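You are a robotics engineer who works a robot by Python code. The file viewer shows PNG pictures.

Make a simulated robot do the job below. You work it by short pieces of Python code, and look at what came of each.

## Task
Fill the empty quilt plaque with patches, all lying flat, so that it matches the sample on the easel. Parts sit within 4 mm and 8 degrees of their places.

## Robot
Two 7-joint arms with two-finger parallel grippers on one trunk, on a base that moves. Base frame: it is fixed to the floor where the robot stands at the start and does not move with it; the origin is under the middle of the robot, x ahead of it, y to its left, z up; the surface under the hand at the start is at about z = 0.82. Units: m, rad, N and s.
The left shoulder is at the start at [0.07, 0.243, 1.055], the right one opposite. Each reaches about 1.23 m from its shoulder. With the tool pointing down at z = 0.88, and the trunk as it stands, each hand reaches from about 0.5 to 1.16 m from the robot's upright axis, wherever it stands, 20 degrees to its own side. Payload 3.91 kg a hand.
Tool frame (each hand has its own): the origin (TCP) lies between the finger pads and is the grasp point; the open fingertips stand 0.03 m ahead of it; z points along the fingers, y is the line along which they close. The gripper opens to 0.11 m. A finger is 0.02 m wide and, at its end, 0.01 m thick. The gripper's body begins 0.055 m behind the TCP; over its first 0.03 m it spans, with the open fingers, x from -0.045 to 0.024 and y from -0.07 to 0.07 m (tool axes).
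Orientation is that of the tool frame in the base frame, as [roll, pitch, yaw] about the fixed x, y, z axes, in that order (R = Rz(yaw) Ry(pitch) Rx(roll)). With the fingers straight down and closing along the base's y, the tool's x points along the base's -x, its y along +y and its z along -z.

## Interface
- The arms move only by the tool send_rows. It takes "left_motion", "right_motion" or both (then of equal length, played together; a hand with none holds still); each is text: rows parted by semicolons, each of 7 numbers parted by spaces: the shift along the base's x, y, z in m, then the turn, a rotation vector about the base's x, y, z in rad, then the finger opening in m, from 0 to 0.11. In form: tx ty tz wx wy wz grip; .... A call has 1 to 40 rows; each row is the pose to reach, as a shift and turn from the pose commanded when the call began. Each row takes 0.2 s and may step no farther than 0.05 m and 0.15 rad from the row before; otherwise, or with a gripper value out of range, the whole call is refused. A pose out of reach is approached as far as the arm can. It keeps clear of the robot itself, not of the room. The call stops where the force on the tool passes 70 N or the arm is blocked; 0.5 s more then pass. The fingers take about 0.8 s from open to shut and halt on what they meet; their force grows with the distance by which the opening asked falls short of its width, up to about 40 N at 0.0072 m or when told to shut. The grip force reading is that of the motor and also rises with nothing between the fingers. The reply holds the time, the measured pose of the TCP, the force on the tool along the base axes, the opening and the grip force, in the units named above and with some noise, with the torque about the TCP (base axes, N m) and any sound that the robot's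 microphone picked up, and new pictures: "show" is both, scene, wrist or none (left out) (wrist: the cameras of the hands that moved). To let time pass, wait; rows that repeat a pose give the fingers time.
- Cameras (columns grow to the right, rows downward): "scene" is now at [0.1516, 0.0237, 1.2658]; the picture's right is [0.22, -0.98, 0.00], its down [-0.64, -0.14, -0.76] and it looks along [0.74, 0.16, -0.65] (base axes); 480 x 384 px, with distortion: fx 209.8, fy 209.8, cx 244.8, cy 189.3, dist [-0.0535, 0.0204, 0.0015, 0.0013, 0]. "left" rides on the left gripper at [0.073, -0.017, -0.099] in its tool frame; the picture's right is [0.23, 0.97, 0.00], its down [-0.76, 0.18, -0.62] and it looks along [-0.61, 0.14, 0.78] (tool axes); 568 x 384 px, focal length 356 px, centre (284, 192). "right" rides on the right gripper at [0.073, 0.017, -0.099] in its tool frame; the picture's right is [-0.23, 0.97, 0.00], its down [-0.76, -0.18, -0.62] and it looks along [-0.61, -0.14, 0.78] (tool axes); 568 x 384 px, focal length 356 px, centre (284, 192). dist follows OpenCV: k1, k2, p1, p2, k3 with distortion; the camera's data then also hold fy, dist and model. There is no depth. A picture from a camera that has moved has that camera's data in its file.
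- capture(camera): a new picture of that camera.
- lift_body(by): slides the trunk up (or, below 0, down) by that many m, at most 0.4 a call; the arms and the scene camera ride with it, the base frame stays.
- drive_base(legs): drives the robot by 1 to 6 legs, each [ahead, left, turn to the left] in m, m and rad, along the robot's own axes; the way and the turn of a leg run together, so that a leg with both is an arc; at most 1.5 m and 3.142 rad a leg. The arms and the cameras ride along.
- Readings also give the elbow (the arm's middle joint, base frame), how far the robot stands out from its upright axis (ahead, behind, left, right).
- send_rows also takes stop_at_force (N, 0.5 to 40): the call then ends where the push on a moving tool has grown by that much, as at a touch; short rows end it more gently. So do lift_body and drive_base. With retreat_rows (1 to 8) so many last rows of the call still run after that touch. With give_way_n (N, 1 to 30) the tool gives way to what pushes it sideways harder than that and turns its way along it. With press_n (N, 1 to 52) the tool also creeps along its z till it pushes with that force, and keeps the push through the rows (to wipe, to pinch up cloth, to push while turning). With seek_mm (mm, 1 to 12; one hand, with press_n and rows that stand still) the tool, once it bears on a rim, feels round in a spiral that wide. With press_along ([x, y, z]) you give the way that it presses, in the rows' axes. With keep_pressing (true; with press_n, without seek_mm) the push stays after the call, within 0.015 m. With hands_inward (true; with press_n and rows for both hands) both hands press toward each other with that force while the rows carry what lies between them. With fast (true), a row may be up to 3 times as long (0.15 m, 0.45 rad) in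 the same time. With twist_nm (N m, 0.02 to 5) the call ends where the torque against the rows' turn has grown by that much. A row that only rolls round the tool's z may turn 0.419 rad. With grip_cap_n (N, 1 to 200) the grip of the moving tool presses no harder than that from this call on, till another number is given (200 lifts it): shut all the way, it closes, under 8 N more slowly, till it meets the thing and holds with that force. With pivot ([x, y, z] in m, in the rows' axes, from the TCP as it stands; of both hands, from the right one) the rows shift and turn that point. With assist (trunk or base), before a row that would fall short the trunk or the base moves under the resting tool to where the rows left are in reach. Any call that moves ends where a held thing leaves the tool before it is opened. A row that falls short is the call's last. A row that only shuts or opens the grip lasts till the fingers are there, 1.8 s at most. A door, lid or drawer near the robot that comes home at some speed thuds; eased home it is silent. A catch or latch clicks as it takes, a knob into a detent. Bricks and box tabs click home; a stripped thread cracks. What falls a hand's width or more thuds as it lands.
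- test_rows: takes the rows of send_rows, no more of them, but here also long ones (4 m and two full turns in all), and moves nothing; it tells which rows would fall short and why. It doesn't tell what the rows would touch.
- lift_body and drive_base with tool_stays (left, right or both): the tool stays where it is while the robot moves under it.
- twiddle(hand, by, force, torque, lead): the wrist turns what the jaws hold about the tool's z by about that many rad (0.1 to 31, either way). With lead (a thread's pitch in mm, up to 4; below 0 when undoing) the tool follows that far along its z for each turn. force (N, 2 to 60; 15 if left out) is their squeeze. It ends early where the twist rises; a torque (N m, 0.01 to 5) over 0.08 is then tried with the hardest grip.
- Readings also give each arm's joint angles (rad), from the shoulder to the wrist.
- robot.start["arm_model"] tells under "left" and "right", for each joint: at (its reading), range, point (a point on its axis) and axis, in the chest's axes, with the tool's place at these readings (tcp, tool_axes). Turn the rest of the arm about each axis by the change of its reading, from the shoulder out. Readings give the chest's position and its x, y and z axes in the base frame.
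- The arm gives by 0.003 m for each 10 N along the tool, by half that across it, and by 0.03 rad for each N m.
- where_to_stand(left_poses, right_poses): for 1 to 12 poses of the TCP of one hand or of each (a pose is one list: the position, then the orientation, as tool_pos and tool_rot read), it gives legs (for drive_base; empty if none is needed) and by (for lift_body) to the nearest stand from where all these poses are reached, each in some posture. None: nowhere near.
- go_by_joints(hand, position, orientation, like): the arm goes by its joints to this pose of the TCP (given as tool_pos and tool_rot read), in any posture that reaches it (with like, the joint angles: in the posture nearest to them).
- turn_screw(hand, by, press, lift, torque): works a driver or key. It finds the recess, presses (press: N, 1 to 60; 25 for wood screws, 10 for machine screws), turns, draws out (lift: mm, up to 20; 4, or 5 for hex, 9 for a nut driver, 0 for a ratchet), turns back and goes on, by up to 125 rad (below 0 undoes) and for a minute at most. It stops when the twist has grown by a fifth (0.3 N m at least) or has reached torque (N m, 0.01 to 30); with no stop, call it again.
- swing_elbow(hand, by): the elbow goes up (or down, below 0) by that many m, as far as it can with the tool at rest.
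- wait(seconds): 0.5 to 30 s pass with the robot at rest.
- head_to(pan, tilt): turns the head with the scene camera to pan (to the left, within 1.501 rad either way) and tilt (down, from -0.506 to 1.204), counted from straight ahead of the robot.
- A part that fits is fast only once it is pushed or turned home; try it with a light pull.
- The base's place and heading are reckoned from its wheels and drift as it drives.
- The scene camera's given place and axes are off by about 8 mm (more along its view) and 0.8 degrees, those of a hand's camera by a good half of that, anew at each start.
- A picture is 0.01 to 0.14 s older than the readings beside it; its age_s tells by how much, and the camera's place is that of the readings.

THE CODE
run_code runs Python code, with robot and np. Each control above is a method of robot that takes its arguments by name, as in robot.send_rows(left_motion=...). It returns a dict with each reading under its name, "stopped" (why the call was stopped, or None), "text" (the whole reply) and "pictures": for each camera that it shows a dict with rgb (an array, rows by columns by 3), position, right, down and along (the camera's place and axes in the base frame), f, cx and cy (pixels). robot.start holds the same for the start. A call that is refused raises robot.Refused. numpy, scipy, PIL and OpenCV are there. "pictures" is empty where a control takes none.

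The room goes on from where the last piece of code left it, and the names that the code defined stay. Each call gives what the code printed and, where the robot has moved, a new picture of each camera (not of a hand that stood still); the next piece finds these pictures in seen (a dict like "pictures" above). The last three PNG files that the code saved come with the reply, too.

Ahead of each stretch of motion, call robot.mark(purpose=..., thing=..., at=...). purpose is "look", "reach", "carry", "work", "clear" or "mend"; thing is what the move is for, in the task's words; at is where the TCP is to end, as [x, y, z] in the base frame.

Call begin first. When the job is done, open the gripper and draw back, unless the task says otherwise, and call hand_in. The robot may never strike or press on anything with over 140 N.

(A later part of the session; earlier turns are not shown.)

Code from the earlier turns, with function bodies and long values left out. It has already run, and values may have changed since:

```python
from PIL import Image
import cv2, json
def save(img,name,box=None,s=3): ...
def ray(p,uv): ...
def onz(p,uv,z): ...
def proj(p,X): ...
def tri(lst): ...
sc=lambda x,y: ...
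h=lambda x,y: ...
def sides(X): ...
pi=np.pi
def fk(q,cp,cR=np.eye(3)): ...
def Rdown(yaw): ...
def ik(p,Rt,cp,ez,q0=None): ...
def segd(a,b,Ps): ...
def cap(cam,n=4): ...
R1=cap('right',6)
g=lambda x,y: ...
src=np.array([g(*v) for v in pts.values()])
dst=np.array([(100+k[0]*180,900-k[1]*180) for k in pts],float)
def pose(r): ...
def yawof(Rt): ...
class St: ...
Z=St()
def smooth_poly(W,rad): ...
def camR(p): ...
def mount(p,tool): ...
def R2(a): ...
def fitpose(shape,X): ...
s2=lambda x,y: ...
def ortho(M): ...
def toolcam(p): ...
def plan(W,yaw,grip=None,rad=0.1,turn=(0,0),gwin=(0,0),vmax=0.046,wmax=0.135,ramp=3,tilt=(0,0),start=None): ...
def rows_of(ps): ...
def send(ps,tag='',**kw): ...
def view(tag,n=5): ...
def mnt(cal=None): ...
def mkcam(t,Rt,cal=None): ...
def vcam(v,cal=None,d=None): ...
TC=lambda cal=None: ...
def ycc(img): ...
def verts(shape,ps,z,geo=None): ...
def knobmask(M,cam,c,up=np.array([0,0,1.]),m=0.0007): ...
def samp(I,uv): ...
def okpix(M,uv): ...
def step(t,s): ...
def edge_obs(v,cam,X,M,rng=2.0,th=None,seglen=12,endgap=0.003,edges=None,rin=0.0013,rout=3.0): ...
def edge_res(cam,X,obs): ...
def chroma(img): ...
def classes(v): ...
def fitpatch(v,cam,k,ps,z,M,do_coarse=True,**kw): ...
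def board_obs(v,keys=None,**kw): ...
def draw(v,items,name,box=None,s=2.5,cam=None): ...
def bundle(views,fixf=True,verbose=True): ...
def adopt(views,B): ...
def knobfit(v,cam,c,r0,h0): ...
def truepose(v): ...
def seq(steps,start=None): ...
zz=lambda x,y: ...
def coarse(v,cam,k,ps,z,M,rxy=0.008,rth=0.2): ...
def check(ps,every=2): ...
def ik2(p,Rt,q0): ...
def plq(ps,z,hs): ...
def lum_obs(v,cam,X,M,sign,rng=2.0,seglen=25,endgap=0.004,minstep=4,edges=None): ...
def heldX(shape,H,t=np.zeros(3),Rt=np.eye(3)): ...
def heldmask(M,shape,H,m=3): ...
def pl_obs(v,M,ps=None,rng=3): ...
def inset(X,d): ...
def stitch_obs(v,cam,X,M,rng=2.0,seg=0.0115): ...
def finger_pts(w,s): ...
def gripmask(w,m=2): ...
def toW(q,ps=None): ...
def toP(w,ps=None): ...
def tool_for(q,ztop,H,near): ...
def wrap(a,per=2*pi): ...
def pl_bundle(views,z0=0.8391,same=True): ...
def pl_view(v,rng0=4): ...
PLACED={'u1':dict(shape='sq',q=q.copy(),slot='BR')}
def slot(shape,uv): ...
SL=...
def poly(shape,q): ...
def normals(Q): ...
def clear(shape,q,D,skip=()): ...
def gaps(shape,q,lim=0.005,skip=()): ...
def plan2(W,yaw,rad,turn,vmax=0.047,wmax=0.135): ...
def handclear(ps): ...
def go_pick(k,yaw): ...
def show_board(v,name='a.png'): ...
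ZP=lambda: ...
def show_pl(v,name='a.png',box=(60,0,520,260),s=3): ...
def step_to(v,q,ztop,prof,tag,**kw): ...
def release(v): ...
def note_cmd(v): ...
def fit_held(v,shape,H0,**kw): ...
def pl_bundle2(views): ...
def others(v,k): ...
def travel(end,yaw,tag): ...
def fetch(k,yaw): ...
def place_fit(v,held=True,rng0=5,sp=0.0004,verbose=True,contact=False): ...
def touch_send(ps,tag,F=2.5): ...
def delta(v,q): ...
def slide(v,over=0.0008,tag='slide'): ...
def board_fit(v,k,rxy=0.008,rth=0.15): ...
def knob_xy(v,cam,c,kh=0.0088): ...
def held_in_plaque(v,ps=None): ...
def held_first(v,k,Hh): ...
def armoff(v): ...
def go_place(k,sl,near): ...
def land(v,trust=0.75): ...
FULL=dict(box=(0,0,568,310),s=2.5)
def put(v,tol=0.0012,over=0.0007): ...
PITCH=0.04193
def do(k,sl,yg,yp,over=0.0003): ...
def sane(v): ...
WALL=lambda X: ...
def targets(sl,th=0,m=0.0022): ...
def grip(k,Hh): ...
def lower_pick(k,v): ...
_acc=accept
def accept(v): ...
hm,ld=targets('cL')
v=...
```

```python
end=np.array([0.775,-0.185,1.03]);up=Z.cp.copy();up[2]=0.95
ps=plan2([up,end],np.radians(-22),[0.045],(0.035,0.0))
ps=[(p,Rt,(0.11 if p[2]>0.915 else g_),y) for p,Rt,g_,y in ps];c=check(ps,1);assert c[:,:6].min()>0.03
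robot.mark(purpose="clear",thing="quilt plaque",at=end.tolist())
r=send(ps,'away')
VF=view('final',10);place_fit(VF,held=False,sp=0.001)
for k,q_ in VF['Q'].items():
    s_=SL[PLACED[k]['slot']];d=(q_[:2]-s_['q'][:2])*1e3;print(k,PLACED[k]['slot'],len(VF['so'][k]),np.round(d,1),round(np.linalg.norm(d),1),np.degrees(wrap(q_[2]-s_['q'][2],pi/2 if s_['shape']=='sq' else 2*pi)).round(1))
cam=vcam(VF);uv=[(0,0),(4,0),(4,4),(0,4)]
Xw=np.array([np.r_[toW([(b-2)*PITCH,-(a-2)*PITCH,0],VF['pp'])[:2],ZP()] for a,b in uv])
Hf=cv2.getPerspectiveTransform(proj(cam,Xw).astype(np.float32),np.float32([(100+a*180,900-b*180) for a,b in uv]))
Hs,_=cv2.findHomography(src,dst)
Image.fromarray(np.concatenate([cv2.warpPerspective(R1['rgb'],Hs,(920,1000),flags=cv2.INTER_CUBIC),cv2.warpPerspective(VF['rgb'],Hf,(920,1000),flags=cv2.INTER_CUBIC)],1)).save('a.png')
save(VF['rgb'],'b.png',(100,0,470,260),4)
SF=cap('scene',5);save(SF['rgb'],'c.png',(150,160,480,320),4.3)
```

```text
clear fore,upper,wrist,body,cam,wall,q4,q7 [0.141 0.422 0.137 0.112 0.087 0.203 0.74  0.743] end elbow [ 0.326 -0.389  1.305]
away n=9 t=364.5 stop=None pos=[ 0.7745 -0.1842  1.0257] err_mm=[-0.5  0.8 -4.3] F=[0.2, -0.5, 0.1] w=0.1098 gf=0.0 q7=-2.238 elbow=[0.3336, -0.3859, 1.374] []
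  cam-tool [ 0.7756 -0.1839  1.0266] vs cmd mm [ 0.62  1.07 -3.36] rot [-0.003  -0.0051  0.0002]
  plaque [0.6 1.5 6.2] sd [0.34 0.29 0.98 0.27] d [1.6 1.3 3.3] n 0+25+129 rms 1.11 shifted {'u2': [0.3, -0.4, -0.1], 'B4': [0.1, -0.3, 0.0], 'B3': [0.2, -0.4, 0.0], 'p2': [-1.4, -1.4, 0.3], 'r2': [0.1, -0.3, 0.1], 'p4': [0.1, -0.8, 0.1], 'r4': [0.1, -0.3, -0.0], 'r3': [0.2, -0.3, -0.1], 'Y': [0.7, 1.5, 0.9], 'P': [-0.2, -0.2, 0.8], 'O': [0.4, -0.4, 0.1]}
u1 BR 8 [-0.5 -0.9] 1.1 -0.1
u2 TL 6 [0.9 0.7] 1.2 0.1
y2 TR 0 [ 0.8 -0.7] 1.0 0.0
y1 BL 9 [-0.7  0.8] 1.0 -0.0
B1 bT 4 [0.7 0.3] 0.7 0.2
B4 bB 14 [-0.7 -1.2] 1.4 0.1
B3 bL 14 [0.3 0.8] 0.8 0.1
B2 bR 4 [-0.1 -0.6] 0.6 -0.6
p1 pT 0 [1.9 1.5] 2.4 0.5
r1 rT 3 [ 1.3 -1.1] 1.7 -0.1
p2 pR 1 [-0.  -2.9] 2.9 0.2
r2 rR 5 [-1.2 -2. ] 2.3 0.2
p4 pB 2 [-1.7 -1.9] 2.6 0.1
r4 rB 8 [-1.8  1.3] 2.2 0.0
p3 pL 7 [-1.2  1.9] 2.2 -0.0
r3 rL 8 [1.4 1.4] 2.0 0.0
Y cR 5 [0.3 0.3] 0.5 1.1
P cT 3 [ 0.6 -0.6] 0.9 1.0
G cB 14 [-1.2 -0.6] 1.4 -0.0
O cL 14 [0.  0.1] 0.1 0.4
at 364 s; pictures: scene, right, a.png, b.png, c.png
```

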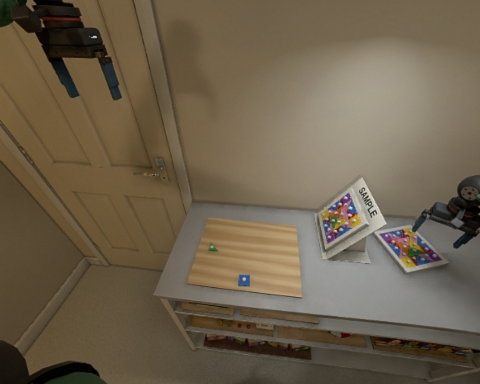

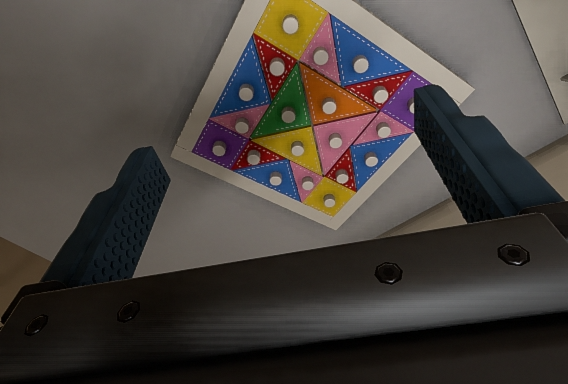

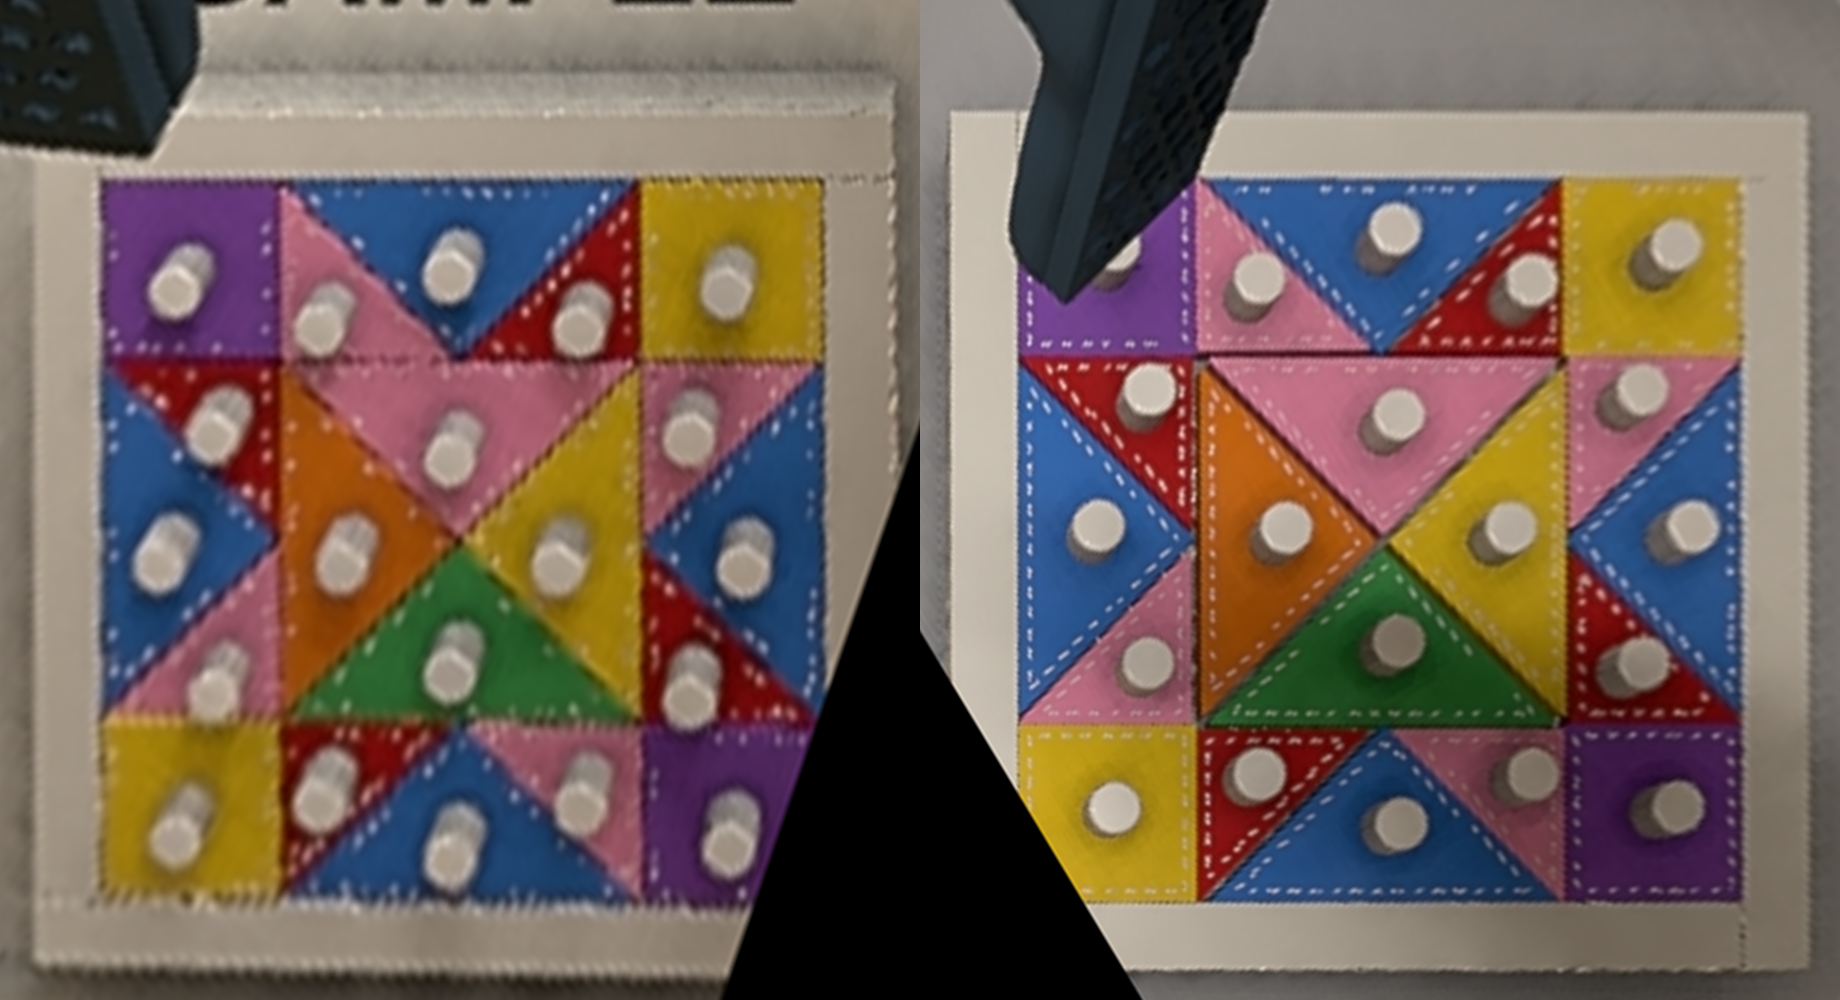

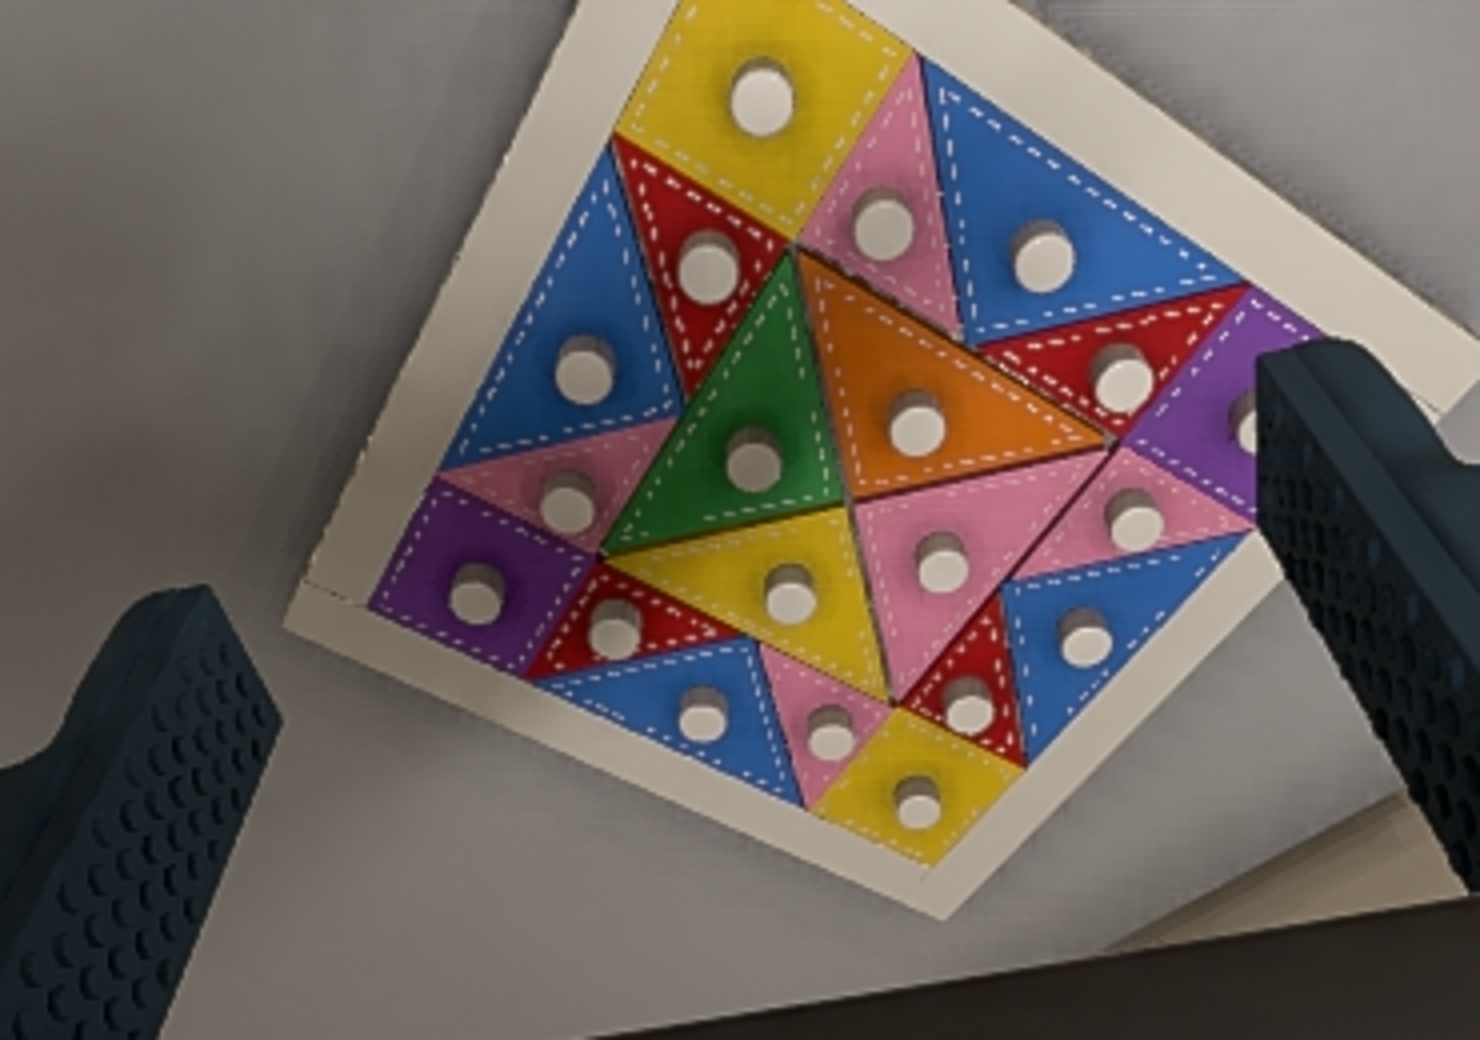

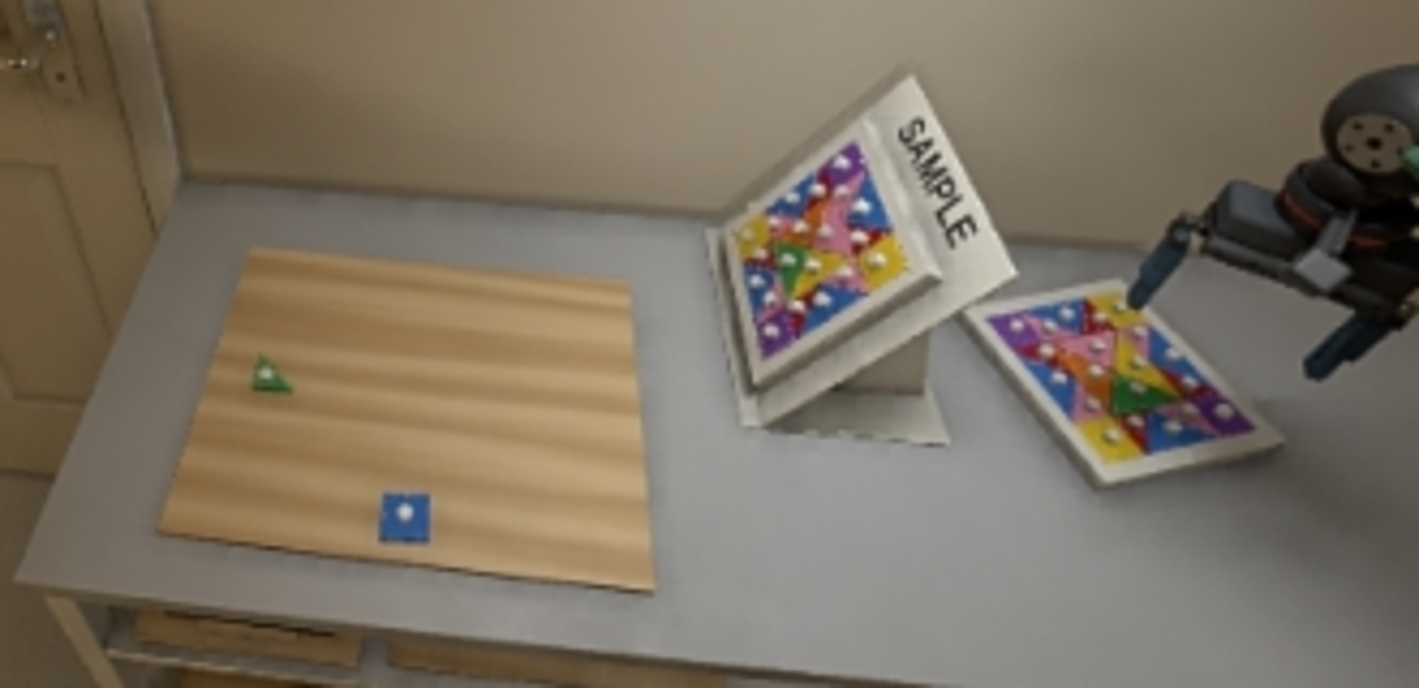

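Request:
hand_in()

```text
Handed in.
```

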